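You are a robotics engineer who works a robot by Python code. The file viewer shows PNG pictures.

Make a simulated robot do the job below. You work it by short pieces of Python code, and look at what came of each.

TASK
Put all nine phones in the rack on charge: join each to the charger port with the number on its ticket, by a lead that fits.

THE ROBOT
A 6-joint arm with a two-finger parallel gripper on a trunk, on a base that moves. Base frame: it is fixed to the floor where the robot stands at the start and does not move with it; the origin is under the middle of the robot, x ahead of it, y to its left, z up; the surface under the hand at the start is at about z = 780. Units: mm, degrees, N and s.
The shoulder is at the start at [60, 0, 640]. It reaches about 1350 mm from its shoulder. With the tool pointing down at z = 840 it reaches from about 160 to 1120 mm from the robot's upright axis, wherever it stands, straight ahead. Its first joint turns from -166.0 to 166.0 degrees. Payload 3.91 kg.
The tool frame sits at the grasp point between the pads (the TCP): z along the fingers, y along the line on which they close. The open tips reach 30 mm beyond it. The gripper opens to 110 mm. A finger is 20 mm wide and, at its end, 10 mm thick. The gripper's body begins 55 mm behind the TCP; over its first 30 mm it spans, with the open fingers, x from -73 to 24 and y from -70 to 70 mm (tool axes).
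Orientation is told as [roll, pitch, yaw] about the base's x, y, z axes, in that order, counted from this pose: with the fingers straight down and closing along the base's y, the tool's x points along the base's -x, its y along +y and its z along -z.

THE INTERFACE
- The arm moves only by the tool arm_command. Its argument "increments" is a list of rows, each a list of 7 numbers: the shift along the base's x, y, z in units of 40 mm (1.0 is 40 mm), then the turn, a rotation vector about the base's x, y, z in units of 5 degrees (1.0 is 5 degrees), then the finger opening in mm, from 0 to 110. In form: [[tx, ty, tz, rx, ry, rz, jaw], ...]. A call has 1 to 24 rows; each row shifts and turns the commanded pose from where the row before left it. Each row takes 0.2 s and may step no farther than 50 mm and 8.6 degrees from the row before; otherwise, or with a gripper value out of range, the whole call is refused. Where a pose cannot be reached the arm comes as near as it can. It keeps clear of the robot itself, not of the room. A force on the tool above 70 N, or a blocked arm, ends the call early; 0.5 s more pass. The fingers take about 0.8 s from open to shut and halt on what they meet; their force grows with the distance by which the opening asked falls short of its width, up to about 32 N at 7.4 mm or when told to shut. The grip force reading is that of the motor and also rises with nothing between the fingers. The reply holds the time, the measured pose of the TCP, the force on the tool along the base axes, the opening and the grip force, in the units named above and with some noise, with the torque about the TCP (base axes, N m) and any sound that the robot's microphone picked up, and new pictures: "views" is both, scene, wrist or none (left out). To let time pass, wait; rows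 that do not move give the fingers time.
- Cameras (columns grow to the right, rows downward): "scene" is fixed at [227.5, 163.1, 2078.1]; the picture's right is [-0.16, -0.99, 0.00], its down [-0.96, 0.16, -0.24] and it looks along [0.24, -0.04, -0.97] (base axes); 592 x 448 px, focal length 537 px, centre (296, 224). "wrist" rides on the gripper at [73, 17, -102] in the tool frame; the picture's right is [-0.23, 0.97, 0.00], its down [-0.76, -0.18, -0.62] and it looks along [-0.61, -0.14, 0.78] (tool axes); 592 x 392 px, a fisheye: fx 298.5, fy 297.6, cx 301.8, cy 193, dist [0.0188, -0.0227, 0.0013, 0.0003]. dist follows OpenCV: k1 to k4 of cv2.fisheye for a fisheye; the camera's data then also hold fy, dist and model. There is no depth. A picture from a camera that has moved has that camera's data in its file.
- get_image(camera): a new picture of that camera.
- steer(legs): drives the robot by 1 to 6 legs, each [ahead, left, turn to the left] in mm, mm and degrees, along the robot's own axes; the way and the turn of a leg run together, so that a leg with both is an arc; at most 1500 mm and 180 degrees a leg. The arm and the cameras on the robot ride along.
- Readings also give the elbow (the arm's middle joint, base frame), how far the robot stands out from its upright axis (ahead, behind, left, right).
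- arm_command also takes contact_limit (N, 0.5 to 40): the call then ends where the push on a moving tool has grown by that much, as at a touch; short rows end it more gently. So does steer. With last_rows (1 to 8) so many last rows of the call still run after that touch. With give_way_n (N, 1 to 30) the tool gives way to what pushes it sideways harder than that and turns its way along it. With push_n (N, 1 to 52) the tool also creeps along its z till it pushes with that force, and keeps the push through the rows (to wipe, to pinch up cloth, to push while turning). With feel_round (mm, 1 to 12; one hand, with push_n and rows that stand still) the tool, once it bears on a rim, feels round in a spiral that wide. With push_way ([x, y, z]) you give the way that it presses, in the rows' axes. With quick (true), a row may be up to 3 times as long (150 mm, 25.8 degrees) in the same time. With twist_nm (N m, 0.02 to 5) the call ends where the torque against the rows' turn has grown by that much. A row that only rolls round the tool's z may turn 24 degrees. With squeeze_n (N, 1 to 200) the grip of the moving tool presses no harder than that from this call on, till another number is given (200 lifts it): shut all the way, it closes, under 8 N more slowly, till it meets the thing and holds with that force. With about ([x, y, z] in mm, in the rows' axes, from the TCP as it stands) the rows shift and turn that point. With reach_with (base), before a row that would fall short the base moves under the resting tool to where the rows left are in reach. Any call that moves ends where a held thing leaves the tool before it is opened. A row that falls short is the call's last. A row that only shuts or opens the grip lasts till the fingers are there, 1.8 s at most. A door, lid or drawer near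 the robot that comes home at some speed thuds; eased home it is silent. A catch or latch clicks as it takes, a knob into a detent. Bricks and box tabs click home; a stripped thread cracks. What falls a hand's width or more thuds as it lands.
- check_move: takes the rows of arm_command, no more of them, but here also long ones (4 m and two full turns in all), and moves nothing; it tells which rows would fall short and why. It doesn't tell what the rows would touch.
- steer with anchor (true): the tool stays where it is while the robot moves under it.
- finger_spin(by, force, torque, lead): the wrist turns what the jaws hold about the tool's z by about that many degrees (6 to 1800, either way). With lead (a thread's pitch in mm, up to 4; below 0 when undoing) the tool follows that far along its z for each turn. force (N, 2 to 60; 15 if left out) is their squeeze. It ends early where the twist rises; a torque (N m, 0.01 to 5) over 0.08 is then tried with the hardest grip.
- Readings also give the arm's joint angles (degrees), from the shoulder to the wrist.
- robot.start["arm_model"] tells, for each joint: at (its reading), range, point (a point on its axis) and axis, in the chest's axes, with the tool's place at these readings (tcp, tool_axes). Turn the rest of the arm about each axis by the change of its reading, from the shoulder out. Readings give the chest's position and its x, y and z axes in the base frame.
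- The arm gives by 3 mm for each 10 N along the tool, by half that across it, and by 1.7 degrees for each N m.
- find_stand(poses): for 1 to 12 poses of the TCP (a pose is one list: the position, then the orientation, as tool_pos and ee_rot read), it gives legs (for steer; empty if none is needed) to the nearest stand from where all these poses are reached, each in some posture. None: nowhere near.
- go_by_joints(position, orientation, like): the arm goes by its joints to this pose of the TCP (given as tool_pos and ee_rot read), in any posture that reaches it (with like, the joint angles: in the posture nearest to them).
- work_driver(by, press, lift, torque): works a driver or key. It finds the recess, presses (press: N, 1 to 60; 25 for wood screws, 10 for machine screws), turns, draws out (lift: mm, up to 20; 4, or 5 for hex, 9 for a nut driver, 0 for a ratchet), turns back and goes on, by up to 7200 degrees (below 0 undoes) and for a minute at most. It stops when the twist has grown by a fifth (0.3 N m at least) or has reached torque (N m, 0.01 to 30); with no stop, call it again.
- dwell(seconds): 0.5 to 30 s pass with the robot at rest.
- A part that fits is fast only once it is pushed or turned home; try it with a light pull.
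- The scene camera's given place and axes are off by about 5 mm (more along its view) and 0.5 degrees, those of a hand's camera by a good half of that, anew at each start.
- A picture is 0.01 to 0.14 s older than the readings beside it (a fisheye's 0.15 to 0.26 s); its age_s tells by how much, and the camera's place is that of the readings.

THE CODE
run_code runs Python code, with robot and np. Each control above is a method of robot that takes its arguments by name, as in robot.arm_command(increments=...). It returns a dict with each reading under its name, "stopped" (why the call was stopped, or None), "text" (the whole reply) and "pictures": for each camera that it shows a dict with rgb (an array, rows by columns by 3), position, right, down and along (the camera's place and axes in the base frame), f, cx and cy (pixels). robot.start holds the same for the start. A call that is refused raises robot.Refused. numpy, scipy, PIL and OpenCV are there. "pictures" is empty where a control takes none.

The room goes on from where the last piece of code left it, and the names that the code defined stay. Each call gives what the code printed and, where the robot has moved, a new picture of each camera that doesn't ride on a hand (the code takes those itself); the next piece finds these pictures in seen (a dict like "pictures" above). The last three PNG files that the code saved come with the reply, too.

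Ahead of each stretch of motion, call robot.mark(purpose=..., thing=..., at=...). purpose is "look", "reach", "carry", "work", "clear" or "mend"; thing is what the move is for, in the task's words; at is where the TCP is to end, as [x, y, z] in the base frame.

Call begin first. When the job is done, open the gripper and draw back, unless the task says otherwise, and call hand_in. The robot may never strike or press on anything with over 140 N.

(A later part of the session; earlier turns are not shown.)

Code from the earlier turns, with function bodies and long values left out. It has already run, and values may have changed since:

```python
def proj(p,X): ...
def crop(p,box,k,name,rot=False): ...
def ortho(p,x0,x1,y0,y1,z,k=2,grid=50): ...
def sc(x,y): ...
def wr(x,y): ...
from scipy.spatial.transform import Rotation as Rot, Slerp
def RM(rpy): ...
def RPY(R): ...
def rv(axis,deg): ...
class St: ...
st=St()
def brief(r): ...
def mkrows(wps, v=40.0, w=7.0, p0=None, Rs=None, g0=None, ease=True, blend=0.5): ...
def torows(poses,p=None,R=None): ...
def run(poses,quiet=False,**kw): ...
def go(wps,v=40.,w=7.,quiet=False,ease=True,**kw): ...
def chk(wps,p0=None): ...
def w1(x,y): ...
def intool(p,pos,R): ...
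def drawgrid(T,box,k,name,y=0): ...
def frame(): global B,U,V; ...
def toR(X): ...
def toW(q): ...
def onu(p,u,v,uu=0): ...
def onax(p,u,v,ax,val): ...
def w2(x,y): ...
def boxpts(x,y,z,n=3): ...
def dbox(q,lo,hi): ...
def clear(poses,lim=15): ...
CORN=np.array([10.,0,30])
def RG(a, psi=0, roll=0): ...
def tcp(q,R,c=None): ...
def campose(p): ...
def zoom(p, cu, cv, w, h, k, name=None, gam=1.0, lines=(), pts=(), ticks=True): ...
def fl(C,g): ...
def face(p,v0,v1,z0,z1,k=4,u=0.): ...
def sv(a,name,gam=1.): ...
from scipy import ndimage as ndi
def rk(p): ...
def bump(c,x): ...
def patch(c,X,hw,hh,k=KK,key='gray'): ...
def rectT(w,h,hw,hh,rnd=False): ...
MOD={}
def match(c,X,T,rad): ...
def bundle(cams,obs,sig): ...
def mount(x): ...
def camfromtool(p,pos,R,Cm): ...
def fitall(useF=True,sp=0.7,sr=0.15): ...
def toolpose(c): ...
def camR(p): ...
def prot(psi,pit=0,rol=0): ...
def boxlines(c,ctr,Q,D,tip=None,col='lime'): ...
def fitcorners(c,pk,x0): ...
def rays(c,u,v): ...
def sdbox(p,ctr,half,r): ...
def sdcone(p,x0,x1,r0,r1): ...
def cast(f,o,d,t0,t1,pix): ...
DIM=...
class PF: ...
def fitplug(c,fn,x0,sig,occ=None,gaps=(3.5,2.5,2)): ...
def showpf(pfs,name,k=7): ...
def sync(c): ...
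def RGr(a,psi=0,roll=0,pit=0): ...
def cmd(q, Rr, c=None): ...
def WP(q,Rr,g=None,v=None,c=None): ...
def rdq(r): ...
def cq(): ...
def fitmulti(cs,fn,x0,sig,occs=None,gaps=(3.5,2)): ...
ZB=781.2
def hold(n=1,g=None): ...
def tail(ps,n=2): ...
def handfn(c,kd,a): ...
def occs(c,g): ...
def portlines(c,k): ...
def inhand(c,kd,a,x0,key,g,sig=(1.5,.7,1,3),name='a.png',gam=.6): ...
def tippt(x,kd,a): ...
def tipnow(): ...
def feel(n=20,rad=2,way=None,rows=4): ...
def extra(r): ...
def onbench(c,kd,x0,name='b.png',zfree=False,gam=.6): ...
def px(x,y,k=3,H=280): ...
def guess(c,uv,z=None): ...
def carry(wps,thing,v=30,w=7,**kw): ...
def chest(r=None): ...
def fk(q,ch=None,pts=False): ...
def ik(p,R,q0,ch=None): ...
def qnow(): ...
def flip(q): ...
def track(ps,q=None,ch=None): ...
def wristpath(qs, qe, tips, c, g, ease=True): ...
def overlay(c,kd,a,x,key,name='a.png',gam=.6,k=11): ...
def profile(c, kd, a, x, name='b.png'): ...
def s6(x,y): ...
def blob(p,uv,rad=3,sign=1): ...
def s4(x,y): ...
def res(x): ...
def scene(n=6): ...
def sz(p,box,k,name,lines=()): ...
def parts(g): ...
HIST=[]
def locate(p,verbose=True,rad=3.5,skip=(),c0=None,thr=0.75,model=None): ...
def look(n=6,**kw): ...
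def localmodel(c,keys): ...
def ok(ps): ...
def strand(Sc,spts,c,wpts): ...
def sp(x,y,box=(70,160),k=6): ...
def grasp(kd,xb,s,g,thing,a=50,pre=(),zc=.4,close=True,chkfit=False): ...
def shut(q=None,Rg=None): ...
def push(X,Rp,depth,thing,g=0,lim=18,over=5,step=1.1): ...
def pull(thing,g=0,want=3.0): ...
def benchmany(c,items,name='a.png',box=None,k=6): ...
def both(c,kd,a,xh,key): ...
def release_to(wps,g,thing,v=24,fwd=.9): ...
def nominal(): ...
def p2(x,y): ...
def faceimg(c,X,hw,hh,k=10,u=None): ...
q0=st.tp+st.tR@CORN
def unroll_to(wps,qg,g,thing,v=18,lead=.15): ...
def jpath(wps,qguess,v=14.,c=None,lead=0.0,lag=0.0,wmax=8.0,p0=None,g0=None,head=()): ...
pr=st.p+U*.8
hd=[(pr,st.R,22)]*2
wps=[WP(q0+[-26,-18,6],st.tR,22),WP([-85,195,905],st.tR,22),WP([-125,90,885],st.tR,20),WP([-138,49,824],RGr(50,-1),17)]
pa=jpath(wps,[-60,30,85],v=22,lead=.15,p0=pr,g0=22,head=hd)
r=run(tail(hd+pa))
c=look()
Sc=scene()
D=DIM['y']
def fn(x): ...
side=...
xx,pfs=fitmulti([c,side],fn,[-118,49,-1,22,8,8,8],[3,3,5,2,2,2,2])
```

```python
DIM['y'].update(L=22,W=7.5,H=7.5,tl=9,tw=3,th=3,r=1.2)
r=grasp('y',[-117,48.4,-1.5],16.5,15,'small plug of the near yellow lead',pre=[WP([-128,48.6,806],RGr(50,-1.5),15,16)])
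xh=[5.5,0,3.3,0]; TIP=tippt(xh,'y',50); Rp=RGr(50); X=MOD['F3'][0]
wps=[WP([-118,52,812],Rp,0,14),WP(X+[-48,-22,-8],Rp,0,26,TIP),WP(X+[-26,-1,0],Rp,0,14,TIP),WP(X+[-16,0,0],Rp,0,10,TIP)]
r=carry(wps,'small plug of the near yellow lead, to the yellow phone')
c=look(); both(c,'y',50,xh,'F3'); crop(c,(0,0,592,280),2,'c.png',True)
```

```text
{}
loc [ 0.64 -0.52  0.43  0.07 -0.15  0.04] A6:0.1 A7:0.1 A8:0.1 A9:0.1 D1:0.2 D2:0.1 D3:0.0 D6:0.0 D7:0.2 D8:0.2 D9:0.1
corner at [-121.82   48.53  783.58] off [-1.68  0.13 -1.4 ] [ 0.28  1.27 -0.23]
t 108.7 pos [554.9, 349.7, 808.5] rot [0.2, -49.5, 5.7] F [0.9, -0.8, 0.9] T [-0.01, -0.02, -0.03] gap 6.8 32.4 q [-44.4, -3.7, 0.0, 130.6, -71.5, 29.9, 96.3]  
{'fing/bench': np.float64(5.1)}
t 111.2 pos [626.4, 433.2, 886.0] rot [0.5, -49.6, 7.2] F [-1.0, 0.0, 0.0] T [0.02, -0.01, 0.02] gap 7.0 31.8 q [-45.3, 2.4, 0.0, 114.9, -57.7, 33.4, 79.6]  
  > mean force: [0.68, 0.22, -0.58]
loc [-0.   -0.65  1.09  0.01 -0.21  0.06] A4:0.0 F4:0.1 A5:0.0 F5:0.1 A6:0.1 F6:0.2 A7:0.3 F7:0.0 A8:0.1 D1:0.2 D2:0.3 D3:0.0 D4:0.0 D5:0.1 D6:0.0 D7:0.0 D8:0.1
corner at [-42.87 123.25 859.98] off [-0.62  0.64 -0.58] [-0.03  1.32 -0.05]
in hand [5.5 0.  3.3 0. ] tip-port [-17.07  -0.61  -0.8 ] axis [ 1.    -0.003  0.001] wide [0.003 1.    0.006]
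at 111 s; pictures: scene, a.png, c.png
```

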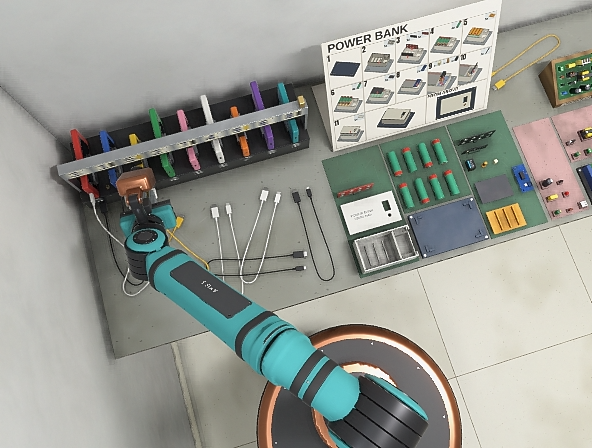

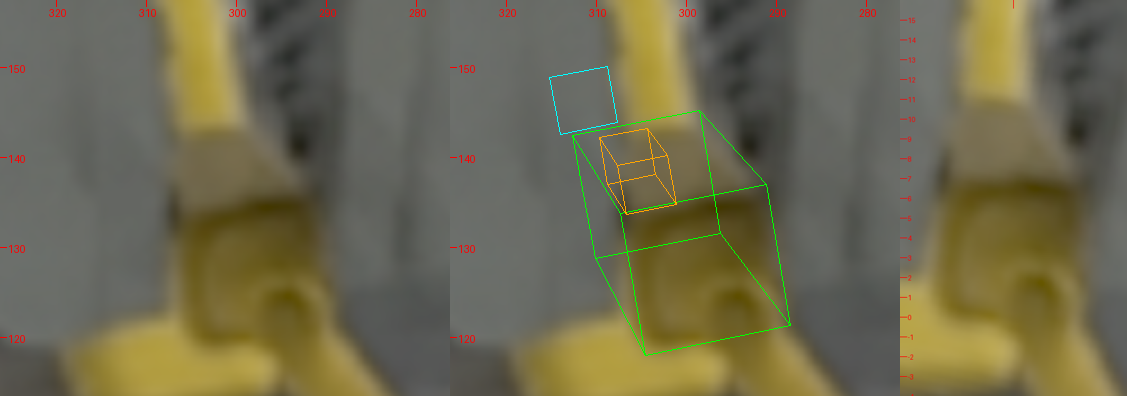

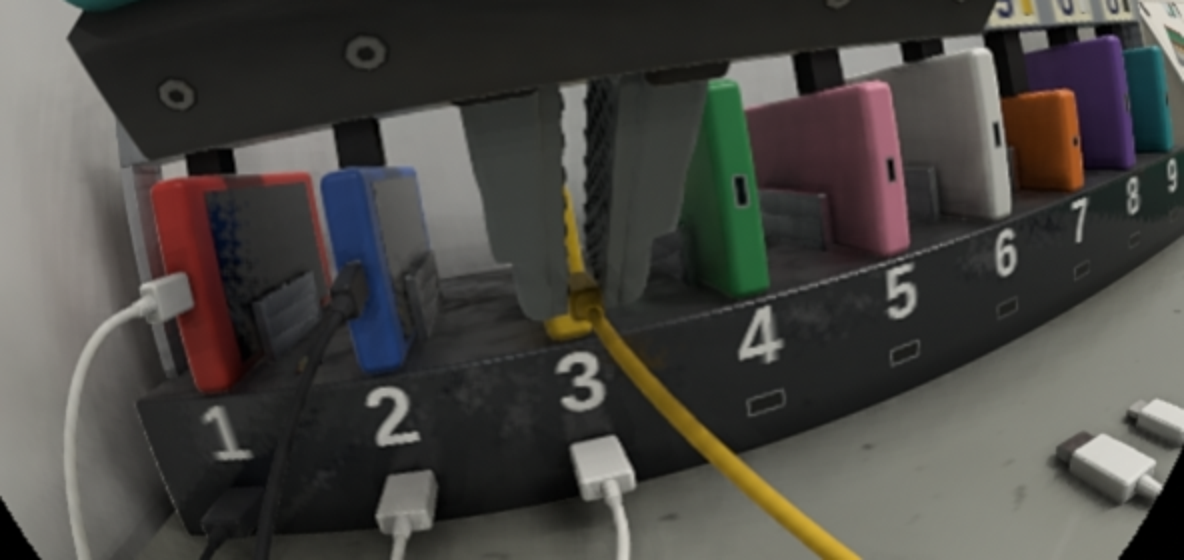

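```python
def insert2(X,Rp,depth,thing,model=None,**kw):
    robot.mark(purpose='work',thing=thing,at=cmd(X+[depth,0,0],Rp,TIP)[0].tolist())
    r=run(tail(mkrows([WP(X+[-4.5,0,0],Rp,0,5,TIP)],w=1.5)),quiet=True)
    c=look(model=model); print('tip-port',(tipnow()-X).round(2))
    r=push(X,Rp,depth,thing,**kw); c=look(model=model,verbose=False); print('tip-port',(tipnow()-X).round(2)); return r,c
xh=[5.5,0,3.15,0]; TIP=tippt(xh,'y',50)
r,c=insert2(X,Rp,8.8,'small plug of the near yellow lead, into the yellow phone',step=1.1)
overlay(c,'y',50,xh,'F3',k=8)
held='snap' in r['text'] and pull('small plug in the yellow phone')
Sc=scene(); sz(Sc,(80,160,260,340),5,'b.png')
```

```text
loc [-0.83 -1.12  0.36  0.14 -0.12 -0.04] A4:0.0 F4:0.1 A5:0.0 F5:0.1 A6:0.0 F6:0.1 A7:0.0 F7:0.1 D1:0.2 D2:0.2 D3:0.0 D4:0.1 D5:0.1 D6:0.0 D7:0.1
corner at [-30.03 124.   861.08] off [-0.89  0.39 -0.71] [0.18 1.12 0.14]
tip-port [-4.22  0.17  0.04]
17 {'fing/rack': np.float64(4.7)}
t 116.1 pos [650.9, 436.6, 887.9] rot [0.3, -48.9, 7.8] F [-14.8, -1.4, -4.6] T [-0.06, 0.48, 0.05] gap 7.0 32.4 q [-43.5, 4.4, 0.0, 112.1, -54.3, 32.4, 74.8]  
  > heard: snap
corner at [-16.43 123.62 861.39] off [ 4.34  0.53 -1.15] [-0.09  0.43 -0.24]
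tip-port [9.41 0.02 0.14]
in hand [5.5  0.   3.15 0.  ] tip-port [9.41 0.02 0.14] axis [ 1.     0.007 -0.012] wide [-0.007  1.     0.005]
corner at [-16.38 123.54 861.17] off [-1.87  0.6  -0.93] [-0.18  1.03 -0.41]
pull [ 0.6  2.6 -0.3] moved 0.06 of 6.2 []
at 117 s; pictures: scene, a.png, b.png
```

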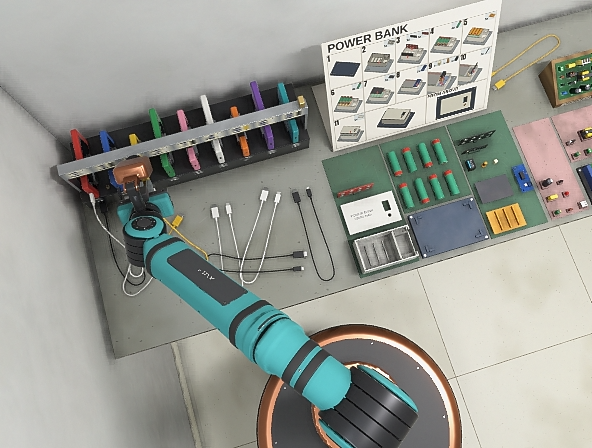

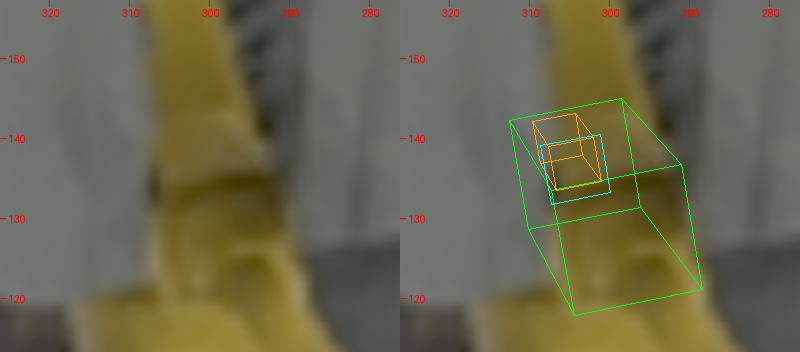

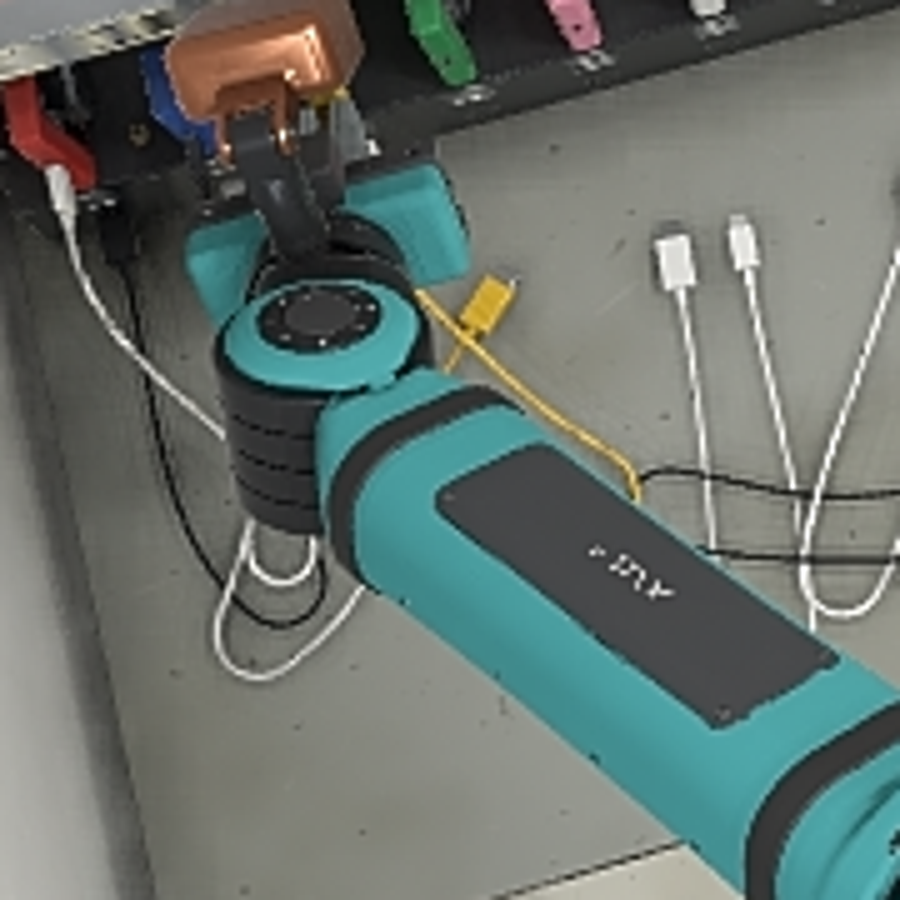

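```python
def pull(thing,g=0,want=3.2):
    u0=(st.tp+st.tR@CORN)[0]; F=np.array(st.r['wrist_force'])@U; tot=0
    for it in range(2):
        d=(want-F)/(2.75 if F<-5 else 3.3); tot+=d
        robot.mark(purpose='work',thing=thing+': light pull to check',at=(st.p-U*d).tolist())
        r=run([(st.p-U*d*min(i/(3 if d>2 else 1),1),st.R,g) for i in range(1,7 if d>2 else 5)],quiet=True)
        Fp=np.array(r['mean force'] if 'mean force' in r else r['wrist_force'])@B; F=Fp[0]; ms=[l for l in r['text'].split('\n') if l.startswith('heard')]
        if F>1.5 or ms: break
    c=look(verbose=False,model=st.LM); du=(st.tp+st.tR@CORN)[0]-u0
    print('pull',Fp.round(1),'moved',du.round(2),'of',round(tot,1),ms); return F>1.2 and du>-1.3
def nominal():
    st.dp=B@np.array([-1.,.5,-1.5]); st.dR=st.R@RM(st.r['ee_rot']).T if False else st.dR
if pull('small plug in the yellow phone'):
    MOD.pop('F3'); q0=st.tp+st.tR@CORN; nominal()
    release_to([WP(q0+[-20,0,18],RGr(50),19,16),WP([-70,80,880],RGr(50),22),WP([-115,10,845],RGr(50,-5),25),WP([-120,-7,822],RGr(50,-6.3),25,16)],19,'small plug in the yellow phone',v=28)
    c=look(); crop(c,(0,0,592,280),2,'a.png',True); Sc=scene(); sz(Sc,(110,160,320,340),5,'b.png')
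    xA5,xs5=benchmany(c,[('A',proj(c,[-98.2,-9.8,789]),-6),('w',proj(c,[-101,-43,788]),-6)],'c.png')
```

```text
corner at [-16.39 123.54 861.17] off [-2.13  0.61 -0.93] [-0.16  1.06 -0.39]
pull [ 2.8  2.4 -1.5] moved -0.01 of 0.3 []
{'fing/rack': np.float64(4.4)}
t 121.5 pos [566.9, 296.4, 847.6] rot [-0.3, -50.0, 1.4] F [0.4, 0.3, -0.2] T [0.0, 0.0, 0.0] gap 24.9 0.1 q [-40.1, -7.8, 0.0, 129.9, -65.1, 32.2, 88.5]  
  > mean force: [-0.01, 0.42, -0.15]
loc [-0.23 -1.87  1.35  0.03 -0.29  0.23] A4:0.1 F4:0.2 F6:0.0 A7:0.1 A8:0.2 F8:0.3 A9:0.1 F9:0.2 D2:0.1 D3:0.1 D4:0.1 D7:0.2 D8:0.3 D9:0.1
corner at [-119.19   -7.19  822.69] off [-1.81  0.69 -2.19] [-0.07  1.48 -0.57]
A [-97.41  -9.58  -6.13  -0.29] rms 11.3
w [-100.52  -43.68   -6.02   -0.23] rms 7.6
at 122 s; pictures: scene, a.png, b.png, c.png
```

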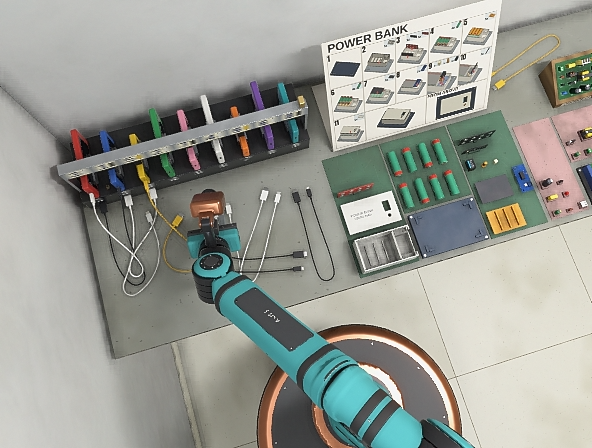

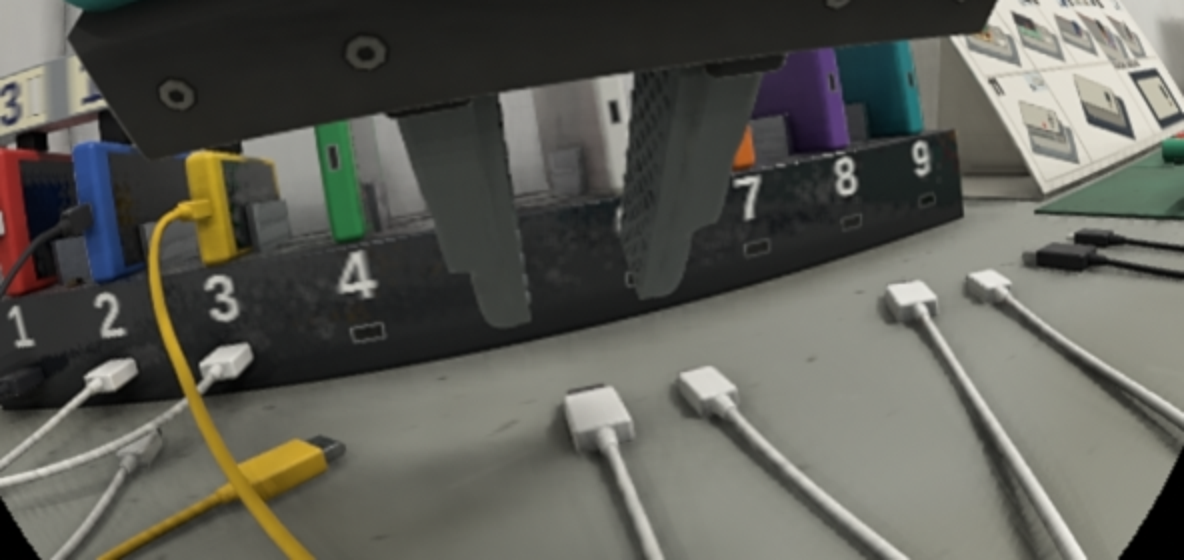

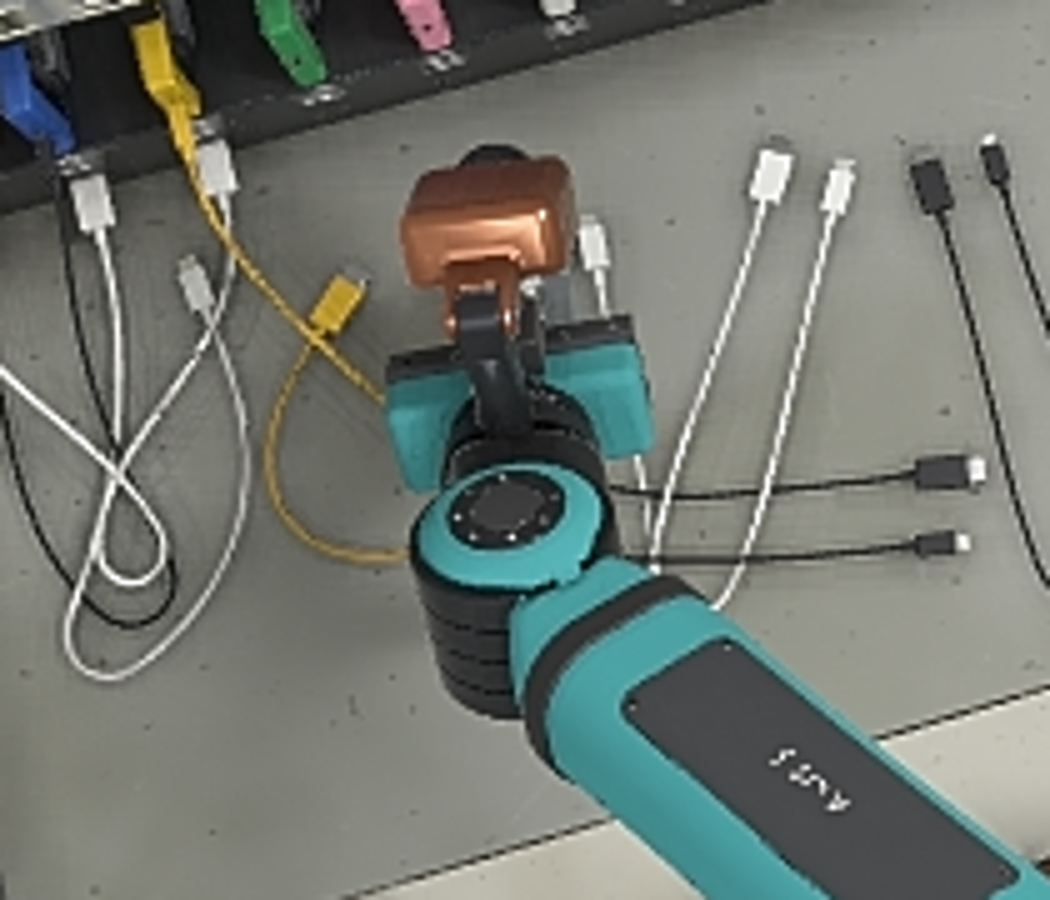

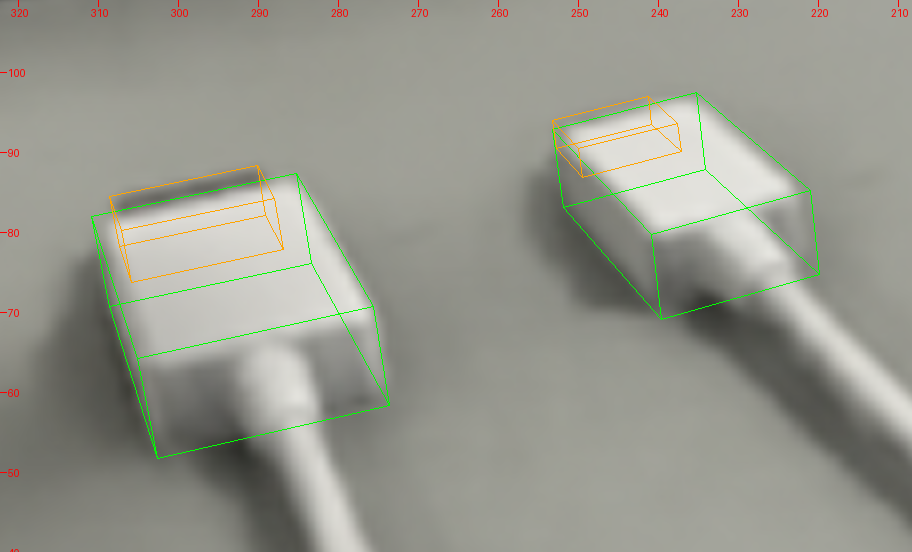

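```python
r=grasp('A',[-97.8,-9.6,-6.2],17.3,24,'USB plug of the third white lead',pre=[WP([-108,-8.6,804],RGr(50,-6.2),24,16)])
xh=[4.2,0,3.45,0]; TIP=tippt(xh,'A',50); Rp=RGr(50); X=MOD['A4'][0]
wps=[WP([-96,-4,799],RGr(50,-2),0,12),WP(X+[-36,-24,4],RGr(50,3),0,20,TIP),WP(X+[-22,-2,0],Rp,0,13,TIP),WP(X+[-14,0,0],Rp,0,9,TIP)]
r=carry(wps,'USB plug of the third white lead, to charger port 4')
c=look(); both(c,'A',50,xh,'A4'); crop(c,(0,0,592,280),2,'c.png',True)
```

```text
{}
loc [ 0.75 -0.81  0.49 -0.01 -0.14  0.1 ] A4:0.1 A7:0.1 A8:0.1 A9:0.1 D2:0.1 D3:0.0 D4:0.1 D8:0.3 D9:0.1
corner at [-102.5    -9.97  784.49] off [-1.29  1.51 -2.28] [-0.03  1.33 -0.39]
t 123.9 pos [583.7, 296.4, 808.6] rot [-0.2, -49.6, 1.4] F [0.0, -2.1, 2.9] T [-0.03, -0.04, -0.04] gap 14.7 32.1 q [-38.7, -4.1, 0.0, 131.1, -71.7, 29.5, 95.5]  
{'fing/bench': np.float64(2.8)}
t 126.2 pos [637.0, 374.1, 822.7] rot [0.0, -49.6, 7.7] F [0.1, -0.3, -0.4] T [-0.02, -0.01, -0.03] gap 14.7 31.9 q [-40.0, 2.4, 0.0, 122.3, -68.0, 26.1, 88.0]  
  > mean force: [0.0, 0.39, 0.36]
loc [-0.85  0.03  0.86  0.12 -0.15  0.08] A5:0.1 A6:0.1 A7:0.1 A8:0.1 A9:0.0 D1:0.2 D2:0.2 D5:0.1 D6:0.0 D7:0.2 D8:0.1 D9:0.1
corner at [-39.12  62.06 795.94] off [-0.97  1.33 -1.39] [-0.04  1.09 -0.42]
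in hand [4.2  0.   3.45 0.  ] tip-port [-14.3    0.2   -0.99] axis [ 1.     0.001 -0.004] wide [-0.001  1.     0.   ]
at 126 s; pictures: scene, a.png, c.png
```

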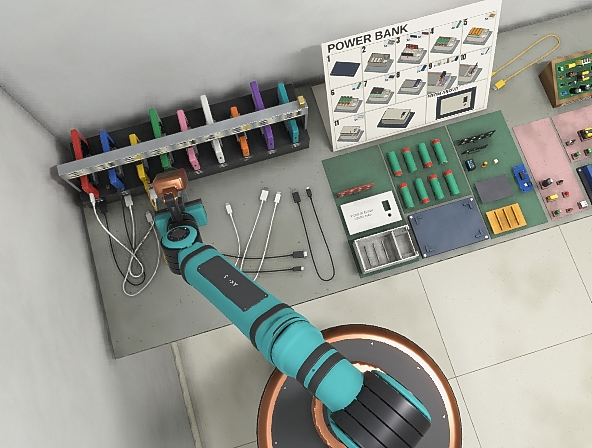

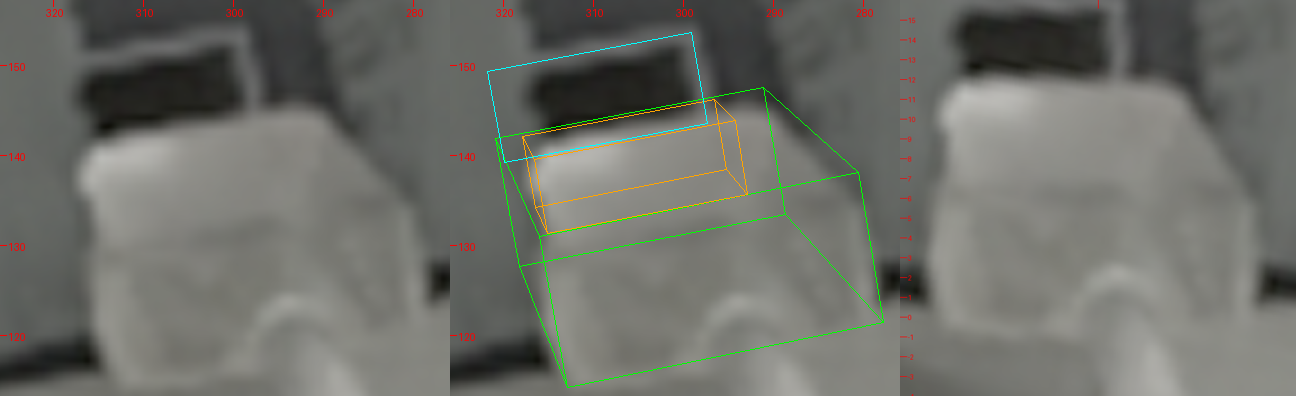

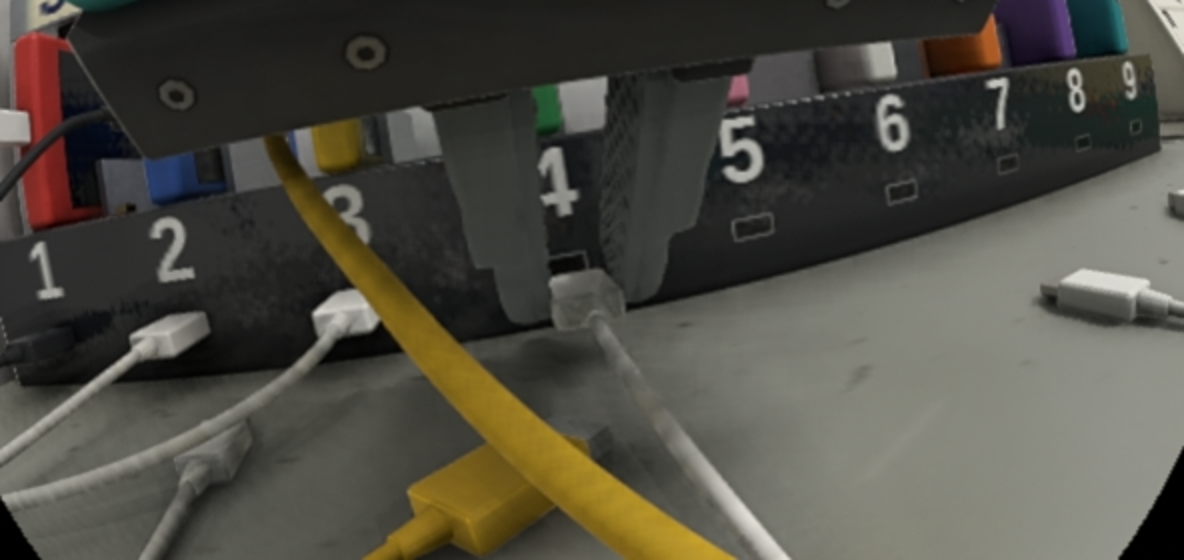

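```python
cprev=c; xh=[4.2,0,3.1,0]; TIP=tippt(xh,'A',50)
r,c=insert2(X,Rp,7.2,'USB plug of the third white lead, into charger port 4',step=1.2)
held='snap' in r['text'] and pull('USB plug in charger port 4')
c=HIST[-1]; crop(c,(0,0,592,280),2,'c.png',True)
cv=[h for h in HIST if abs((toolpose(h)[0]+toolpose(h)[1]@CORN)[0]+119.19)<.1][0]
D=DIM['A']; g=guess(cv,p2(280,455),ZB+7.8); print(g)
xx,pfs=fitmulti([cv],lambda x:(np.array([x[0],x[1],ZB+3.9]),prot(x[2]),D),[g[0],g[1],-50],[4,4,10],gaps=(4,3,2)); print(xx)
uv=proj(cprev,[xx[0],xx[1],785]); zoom(cprev,uv[0],uv[1]+8,130,90,6,'a.png',.7,boxlines(cprev,np.array([xx[0],xx[1],ZB+3.9]),prot(xx[2]),[D['L'],D['W'],D['H']],[D['tl'],D['tw'],D['th']]))
```

```text
loc [ 0.18  0.52  1.07  0.06 -0.21  0.03] A5:0.1 A6:0.1 A7:0.1 A8:0.1 A9:0.1 D1:0.2 D2:0.1 D3:0.0 D5:0.2 D6:0.1 D7:0.2 D8:0.1 D9:0.1
corner at [-28.78  62.01 797.02] off [-1.49  1.2  -1.24] [-0.06  0.85 -0.45]
tip-port [-3.97  0.14 -0.26]
14 {'fing/rack': np.float64(5.9)}
t 130.5 pos [658.0, 377.2, 824.2] rot [-0.6, -49.4, 7.6] F [-11.8, -3.6, -0.2] T [-0.11, 0.31, -0.03] gap 14.7 31.9 q [-39.0, 4.3, 0.0, 119.9, -66.6, 26.1, 86.0]  
  > heard: snap
corner at [-17.41  62.38 797.72] off [ 3.72  0.7  -1.78] [0.09 0.47 0.03]
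tip-port [7.41 0.31 0.37]
corner at [-16.61  62.42 797.44] off [-2.67  0.66 -1.5 ] [0.11 1.28 0.04]
pull [ 3.3 -1.3  1.3] moved 0.8 of 5.6 []
[-90.85505799  83.33762614 789.        ]
[-92.56580701  84.794386   -48.09290182]
at 132 s; pictures: scene, c.png, a.png
```

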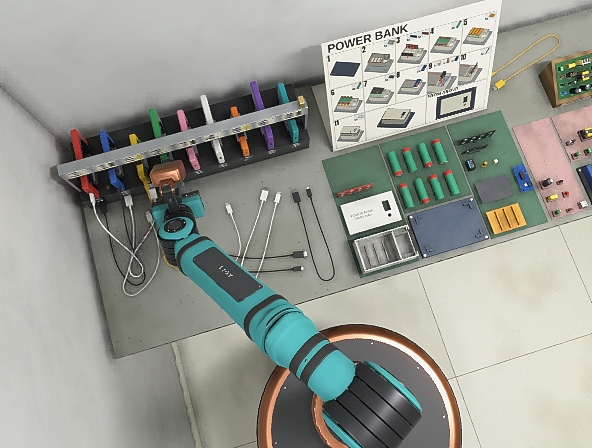

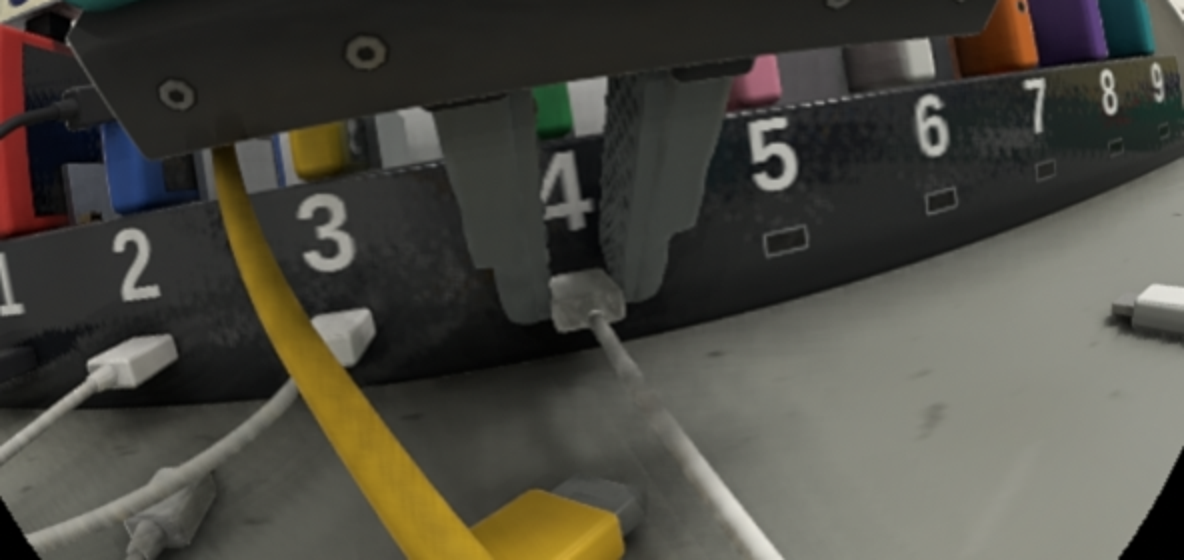

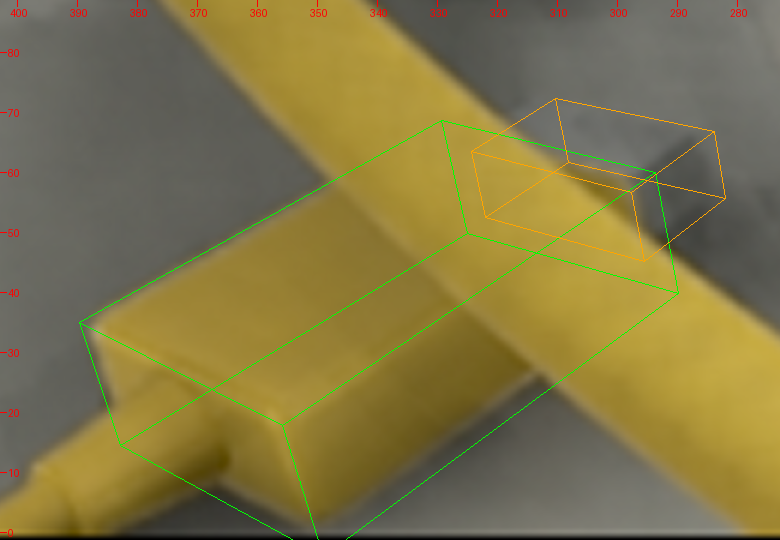

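```python
MOD.pop('A4'); q0=st.tp+st.tR@CORN; nominal(); st.dR=rv(V,1.2)
psi=-48; Rg=RGr(50,psi); d=prot(psi)[:,0]; qg=np.array([-92.5,84.8,ZB+.4])+d*(13.1-17.3)
release_to([WP(q0+[-16,0,20],RGr(50,-2),26,14),WP([-58,62,838],RGr(50,-30),25),WP(qg+d*24+[0,0,34],Rg,24,14)],26,'USB plug in charger port 4',v=20)
c=look(); crop(c,(0,0,592,280),2,'a.png',True)
```

```text
{'fing/rack': np.float64(5.1)}
t 135.8 pos [600.5, 389.8, 841.5] rot [-1.6, -50.1, -38.9] F [-0.8, -0.3, 0.0] T [0.01, 0.0, 0.0] gap 24.7 0.1 q [-49.5, 10.2, 0.0, 110.5, -54.3, 71.2, 113.7]  
  > mean force: [-0.3, -0.07, -0.28]
loc [ 0.01 -0.87  0.66  0.06 -0.26  0.14] A6:0.1 F6:0.0 D3:0.0 D4:0.3 D6:0.0
corner at [-77.74  69.56 815.09] off [-2.51  1.03 -0.99] [ 0.79  0.89 -0.34]
at 136 s; pictures: scene, a.png
```

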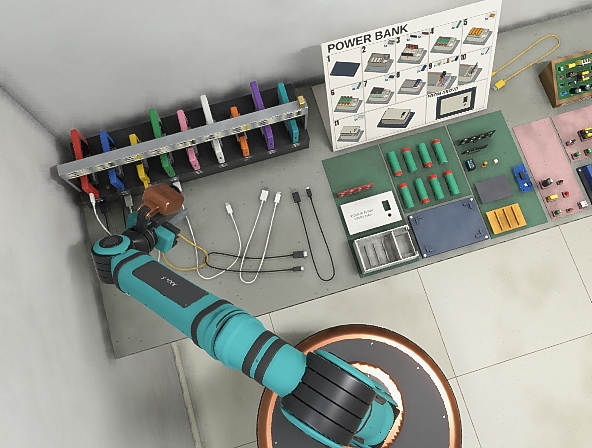

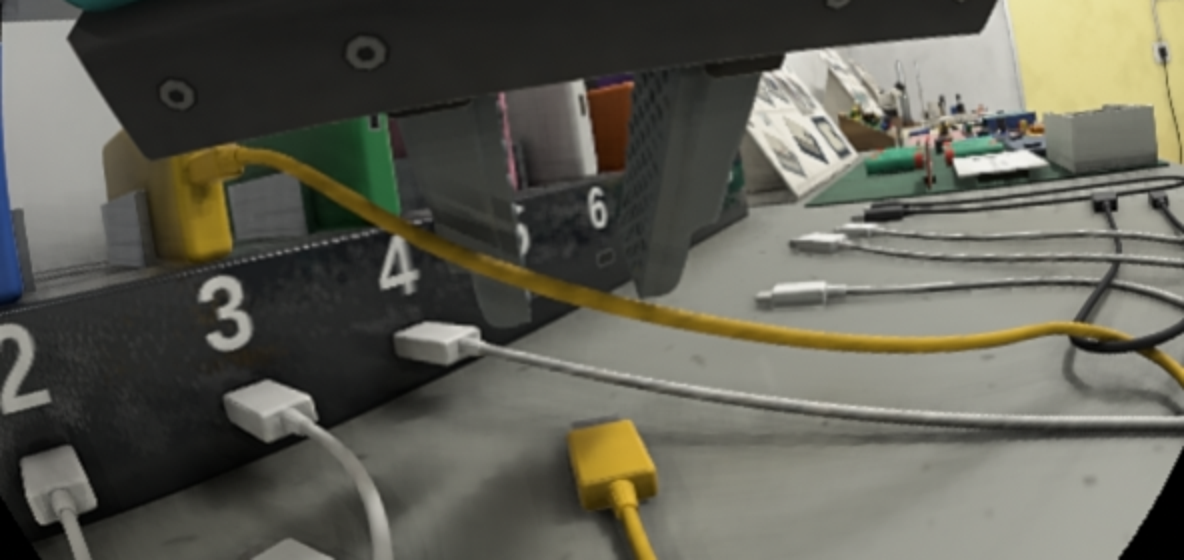

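```python
xb,=benchmany(c,[('A',p2(612,450),-48)],'b.png')
psi=(xb[2]-48)/2; Rg=RGr(50,psi); d=prot(psi)[:,0]; ctr=np.array([(xb[0]-92.5)/2,(xb[1]+84.8)/2]); print(ctr,psi)
assert np.linalg.norm(xb[:2]-[-92.5,84.8])<4
qg=np.r_[ctr,ZB+.4]+d*(13.1-17.3)
c=grasp('A',[*ctr,psi],17.3,23,'USB plug of the near yellow lead',pre=[WP(qg+d*15+[0,0,15],Rg,23,10)],close=False)
crop(c,(130,30,470,230),3,'a.png',True)
```

```text
A [-88.07  84.19 -49.08  -1.32] rms 14.1
[-90.28297927  84.4934636 ] -48.540540507936726
Traceback (most recent call last):
  File "code67", line 4, in <module>
    assert np.linalg.norm(xb[:2]-[-92.5,84.8])<4
           ^^^^^^^^^^^^^^^^^^^^^^^^^^^^^^^^^^^^^
AssertionError
at 136 s; pictures: b.png
```

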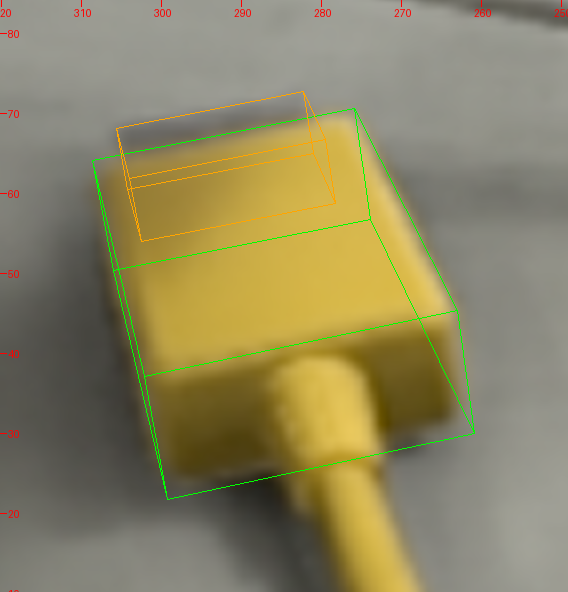

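```python
psi=-49; ctr=np.array([-89,85.2]); Rg=RGr(50,psi); d=prot(psi)[:,0]; qg=np.r_[ctr,ZB+.4]+d*(13.1-17.3)
c=grasp('A',[*ctr,psi],17.3,24,'USB plug of the near yellow lead',pre=[WP(qg+d*15+[0,0,15],Rg,24,10)],close=False)
crop(c,(130,30,470,230),3,'a.png',True)
fn,Lv,q=handfn(c,'A',50); x_,pf=fitplug(c,lambda x:(q+Lv@x[:3],Lv@prot(x[3]),DIM['A']),[4.2,0,1,0],[2,3,2,3]); print(x_.round(2),(q+Lv@x_[:3]).round(1))
```

```text
{}
loc [-0.08 -1.29  0.99  0.07 -0.37  0.02] A6:0.1 D2:0.1 D3:0.2 D4:0.1 D6:0.2
corner at [-91.97  88.08 784.48] off [-2.3   1.32 -1.07] [ 0.59  0.92 -0.27]
[ 1.98  0.46  0.79 -0.81] [-90.3  86.9 785.3]
at 138 s; pictures: scene, a.png
```

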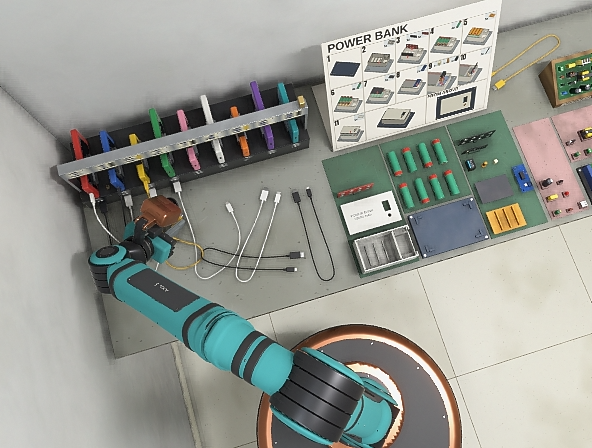

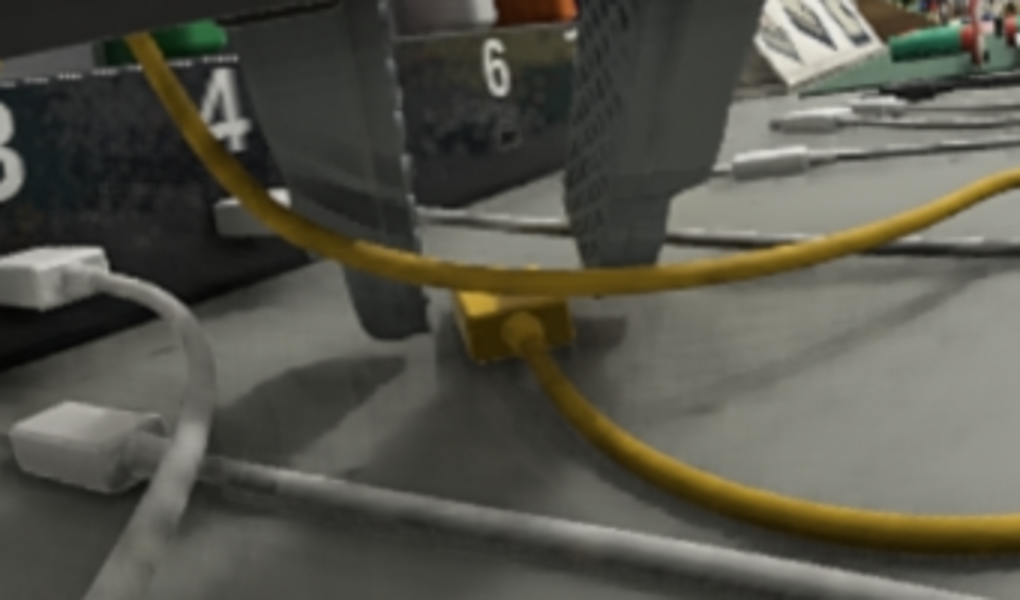

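```python
r=shut(st.gq-d*1.2+[0,0,.2])
xh=[4.2,0,3.3,0]; TIP=tippt(xh,'A',50); Rp=RGr(50); X=MOD['A5'][0]; st.dR=rv(V,1.2)
wps=[WP([-87,82,806],RGr(50,-44),0,10),WP([-68,35,813],RGr(50,-20),0,18),WP(X+[-24,3,2],RGr(50,-2),0,13,TIP),WP(X+[-14,0,0],Rp,0,8,TIP)]
r=carry(wps,'USB plug of the near yellow lead, to charger port 5')
c=look(); both(c,'A',50,xh,'A5'); crop(c,(0,0,592,280),2,'c.png',True)
```

```text
t 138.4 pos [583.7, 406.8, 807.7] rot [-1.1, -50.1, -40.6] F [1.9, -0.8, 4.1] T [-0.07, -0.07, -0.03] gap 14.9 31.8 q [-51.6, 12.2, 0.0, 111.7, -53.9, 71.3, 118.4]  
{'fing/bench': np.float64(3.9)}
t 141.5 pos [645.2, 311.9, 823.1] rot [-0.4, -49.5, 8.0] F [-0.5, -0.1, 0.3] T [-0.01, -0.03, 0.0] gap 14.9 31.8 q [-34.2, -0.4, 0.0, 125.3, -67.6, 21.6, 83.8]  
  > mean force: [-0.25, 0.44, -0.06]
loc [ 0.4  -0.13  1.37  0.12 -0.16  0.03] A6:0.1 A7:0.0 A8:0.2 A9:0.0 D2:0.1 D3:0.1 D4:0.1 D6:0.0 D7:0.1 D8:0.2 D9:0.1
corner at [-39.5    0.23 797.4 ] off [-1.6   1.08 -1.49] [-0.01  1.02 -0.17]
in hand [4.2 0.  3.3 0. ] tip-port [-14.69   0.31   0.34] axis [ 1.     0.003 -0.003] wide [-0.003  1.     0.   ]
at 141 s; pictures: scene, a.png, c.png
```

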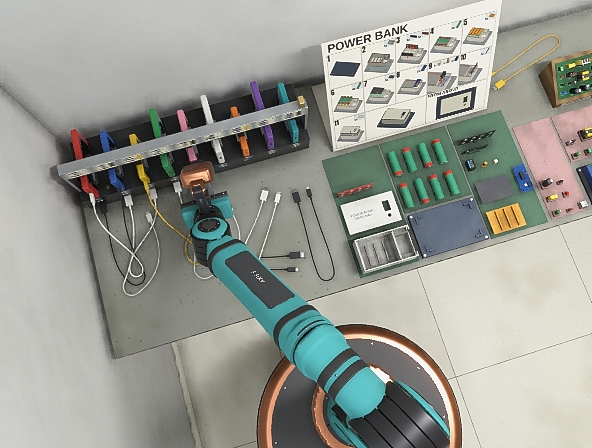

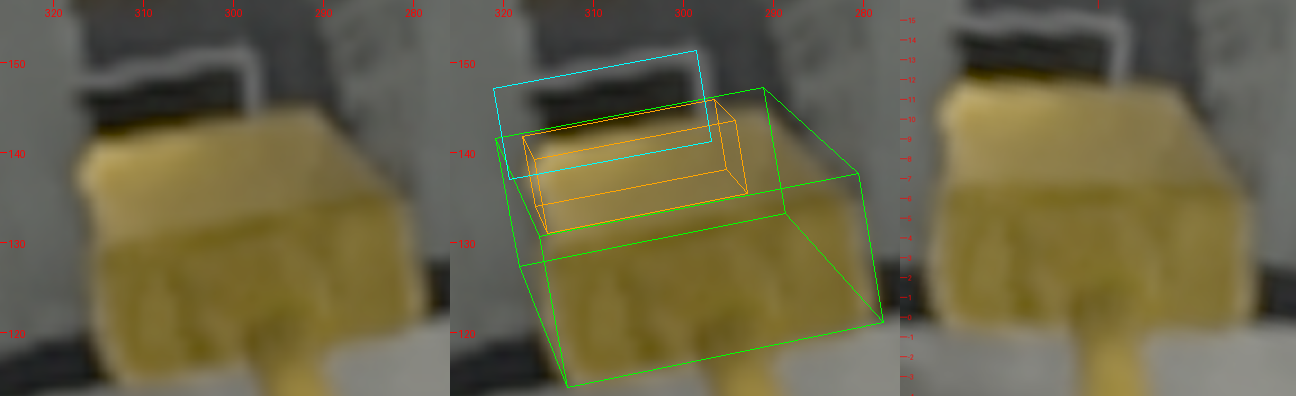

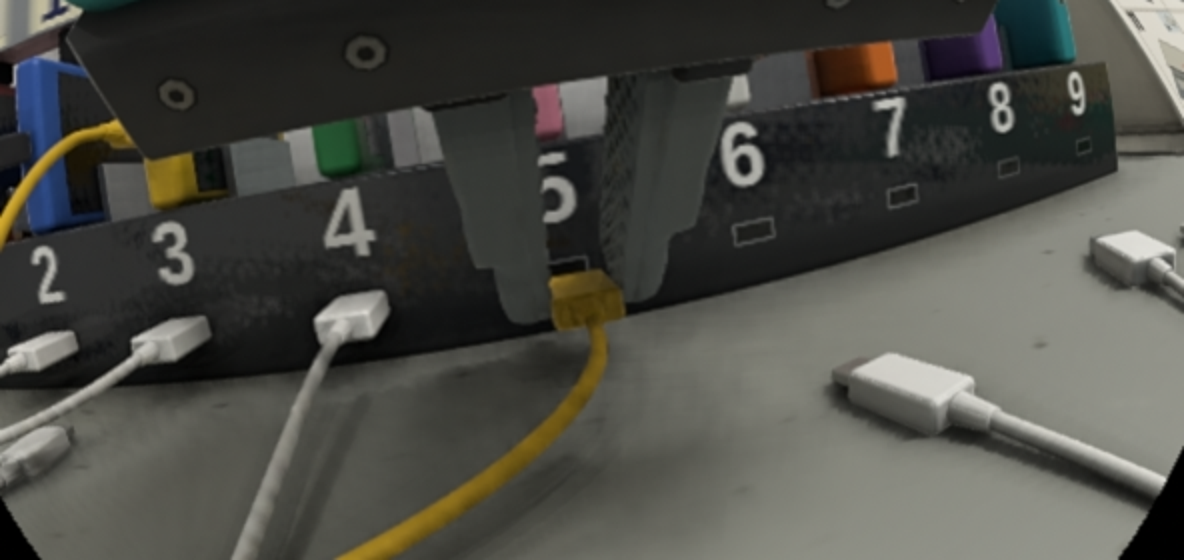

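```python
xh=[4.2,0,2.9,0]; TIP=tippt(xh,'A',50)
r=push(X,Rp,7.0,'USB plug of the near yellow lead, into charger port 5',step=1.2)
c=look(verbose=False); print(tipnow()-X)
if 'snap' in r['text'] and pull('USB plug in charger port 5'):
    MOD.pop('A5'); q0=st.tp+st.tR@CORN; nominal(); st.dR=rv(V,1.2)
    release_to([WP(q0+[-20,0,20],RGr(50),26,16),WP([-70,60,862],RGr(51,3),22),WP([-82,135,866],RGr(53,8),20),WP([-80,148,822],RGr(53,9),18,18)],26,'USB plug in charger port 5',v=28)
    c=look(); crop(c,(0,0,592,280),2,'a.png',True); Sc=scene(); sz(Sc,(110,160,320,340),5,'b.png')
```

```text
17 {'fing/rack': np.float64(6.2)}
t 145.0 pos [666.9, 315.7, 824.1] rot [-0.3, -49.6, 7.8] F [-12.6, -3.9, 2.4] T [-0.1, 0.19, -0.08] gap 14.9 32.1 q [-33.2, 1.5, 0.0, 123.2, -66.9, 21.1, 82.6]  
  > heard: snap
corner at [-17.81   0.51 797.85] off [ 4.01  0.57 -1.96] [ 0.04  0.88 -0.2 ]
[7.00225402 0.52747014 0.41063908]
corner at [-17.21   0.53 797.71] off [-2.48  0.55 -1.82] [ 0.02  1.24 -0.23]
pull [ 3.2 -1.3  1.5] moved 0.59 of 5.9 []
{'fing/rack': np.float64(5.6)}
t 150.6 pos [583.8, 451.7, 845.2] rot [-0.1, -52.6, 17.0] F [-0.2, -0.2, 0.5] T [-0.02, -0.01, -0.01] gap 18.6 0.0 q [-47.7, 1.3, 0.0, 121.7, -71.5, 25.5, 89.5]  
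  > mean force: [-0.14, -0.1, 0.26]
loc [ 1.28  0.04  0.67  0.07 -0.25 -0.01] F4:0.1 F5:0.1 A6:0.0 F6:0.1 A7:0.0 F7:0.2 D1:0.1 D4:0.1 D5:0.1 D6:0.1 D7:0.1
corner at [-78.85 148.27 821.11] off [-2.15  0.23 -0.61] [ 0.07  1.13 -0.14]
at 151 s; pictures: scene, a.png, b.png
```

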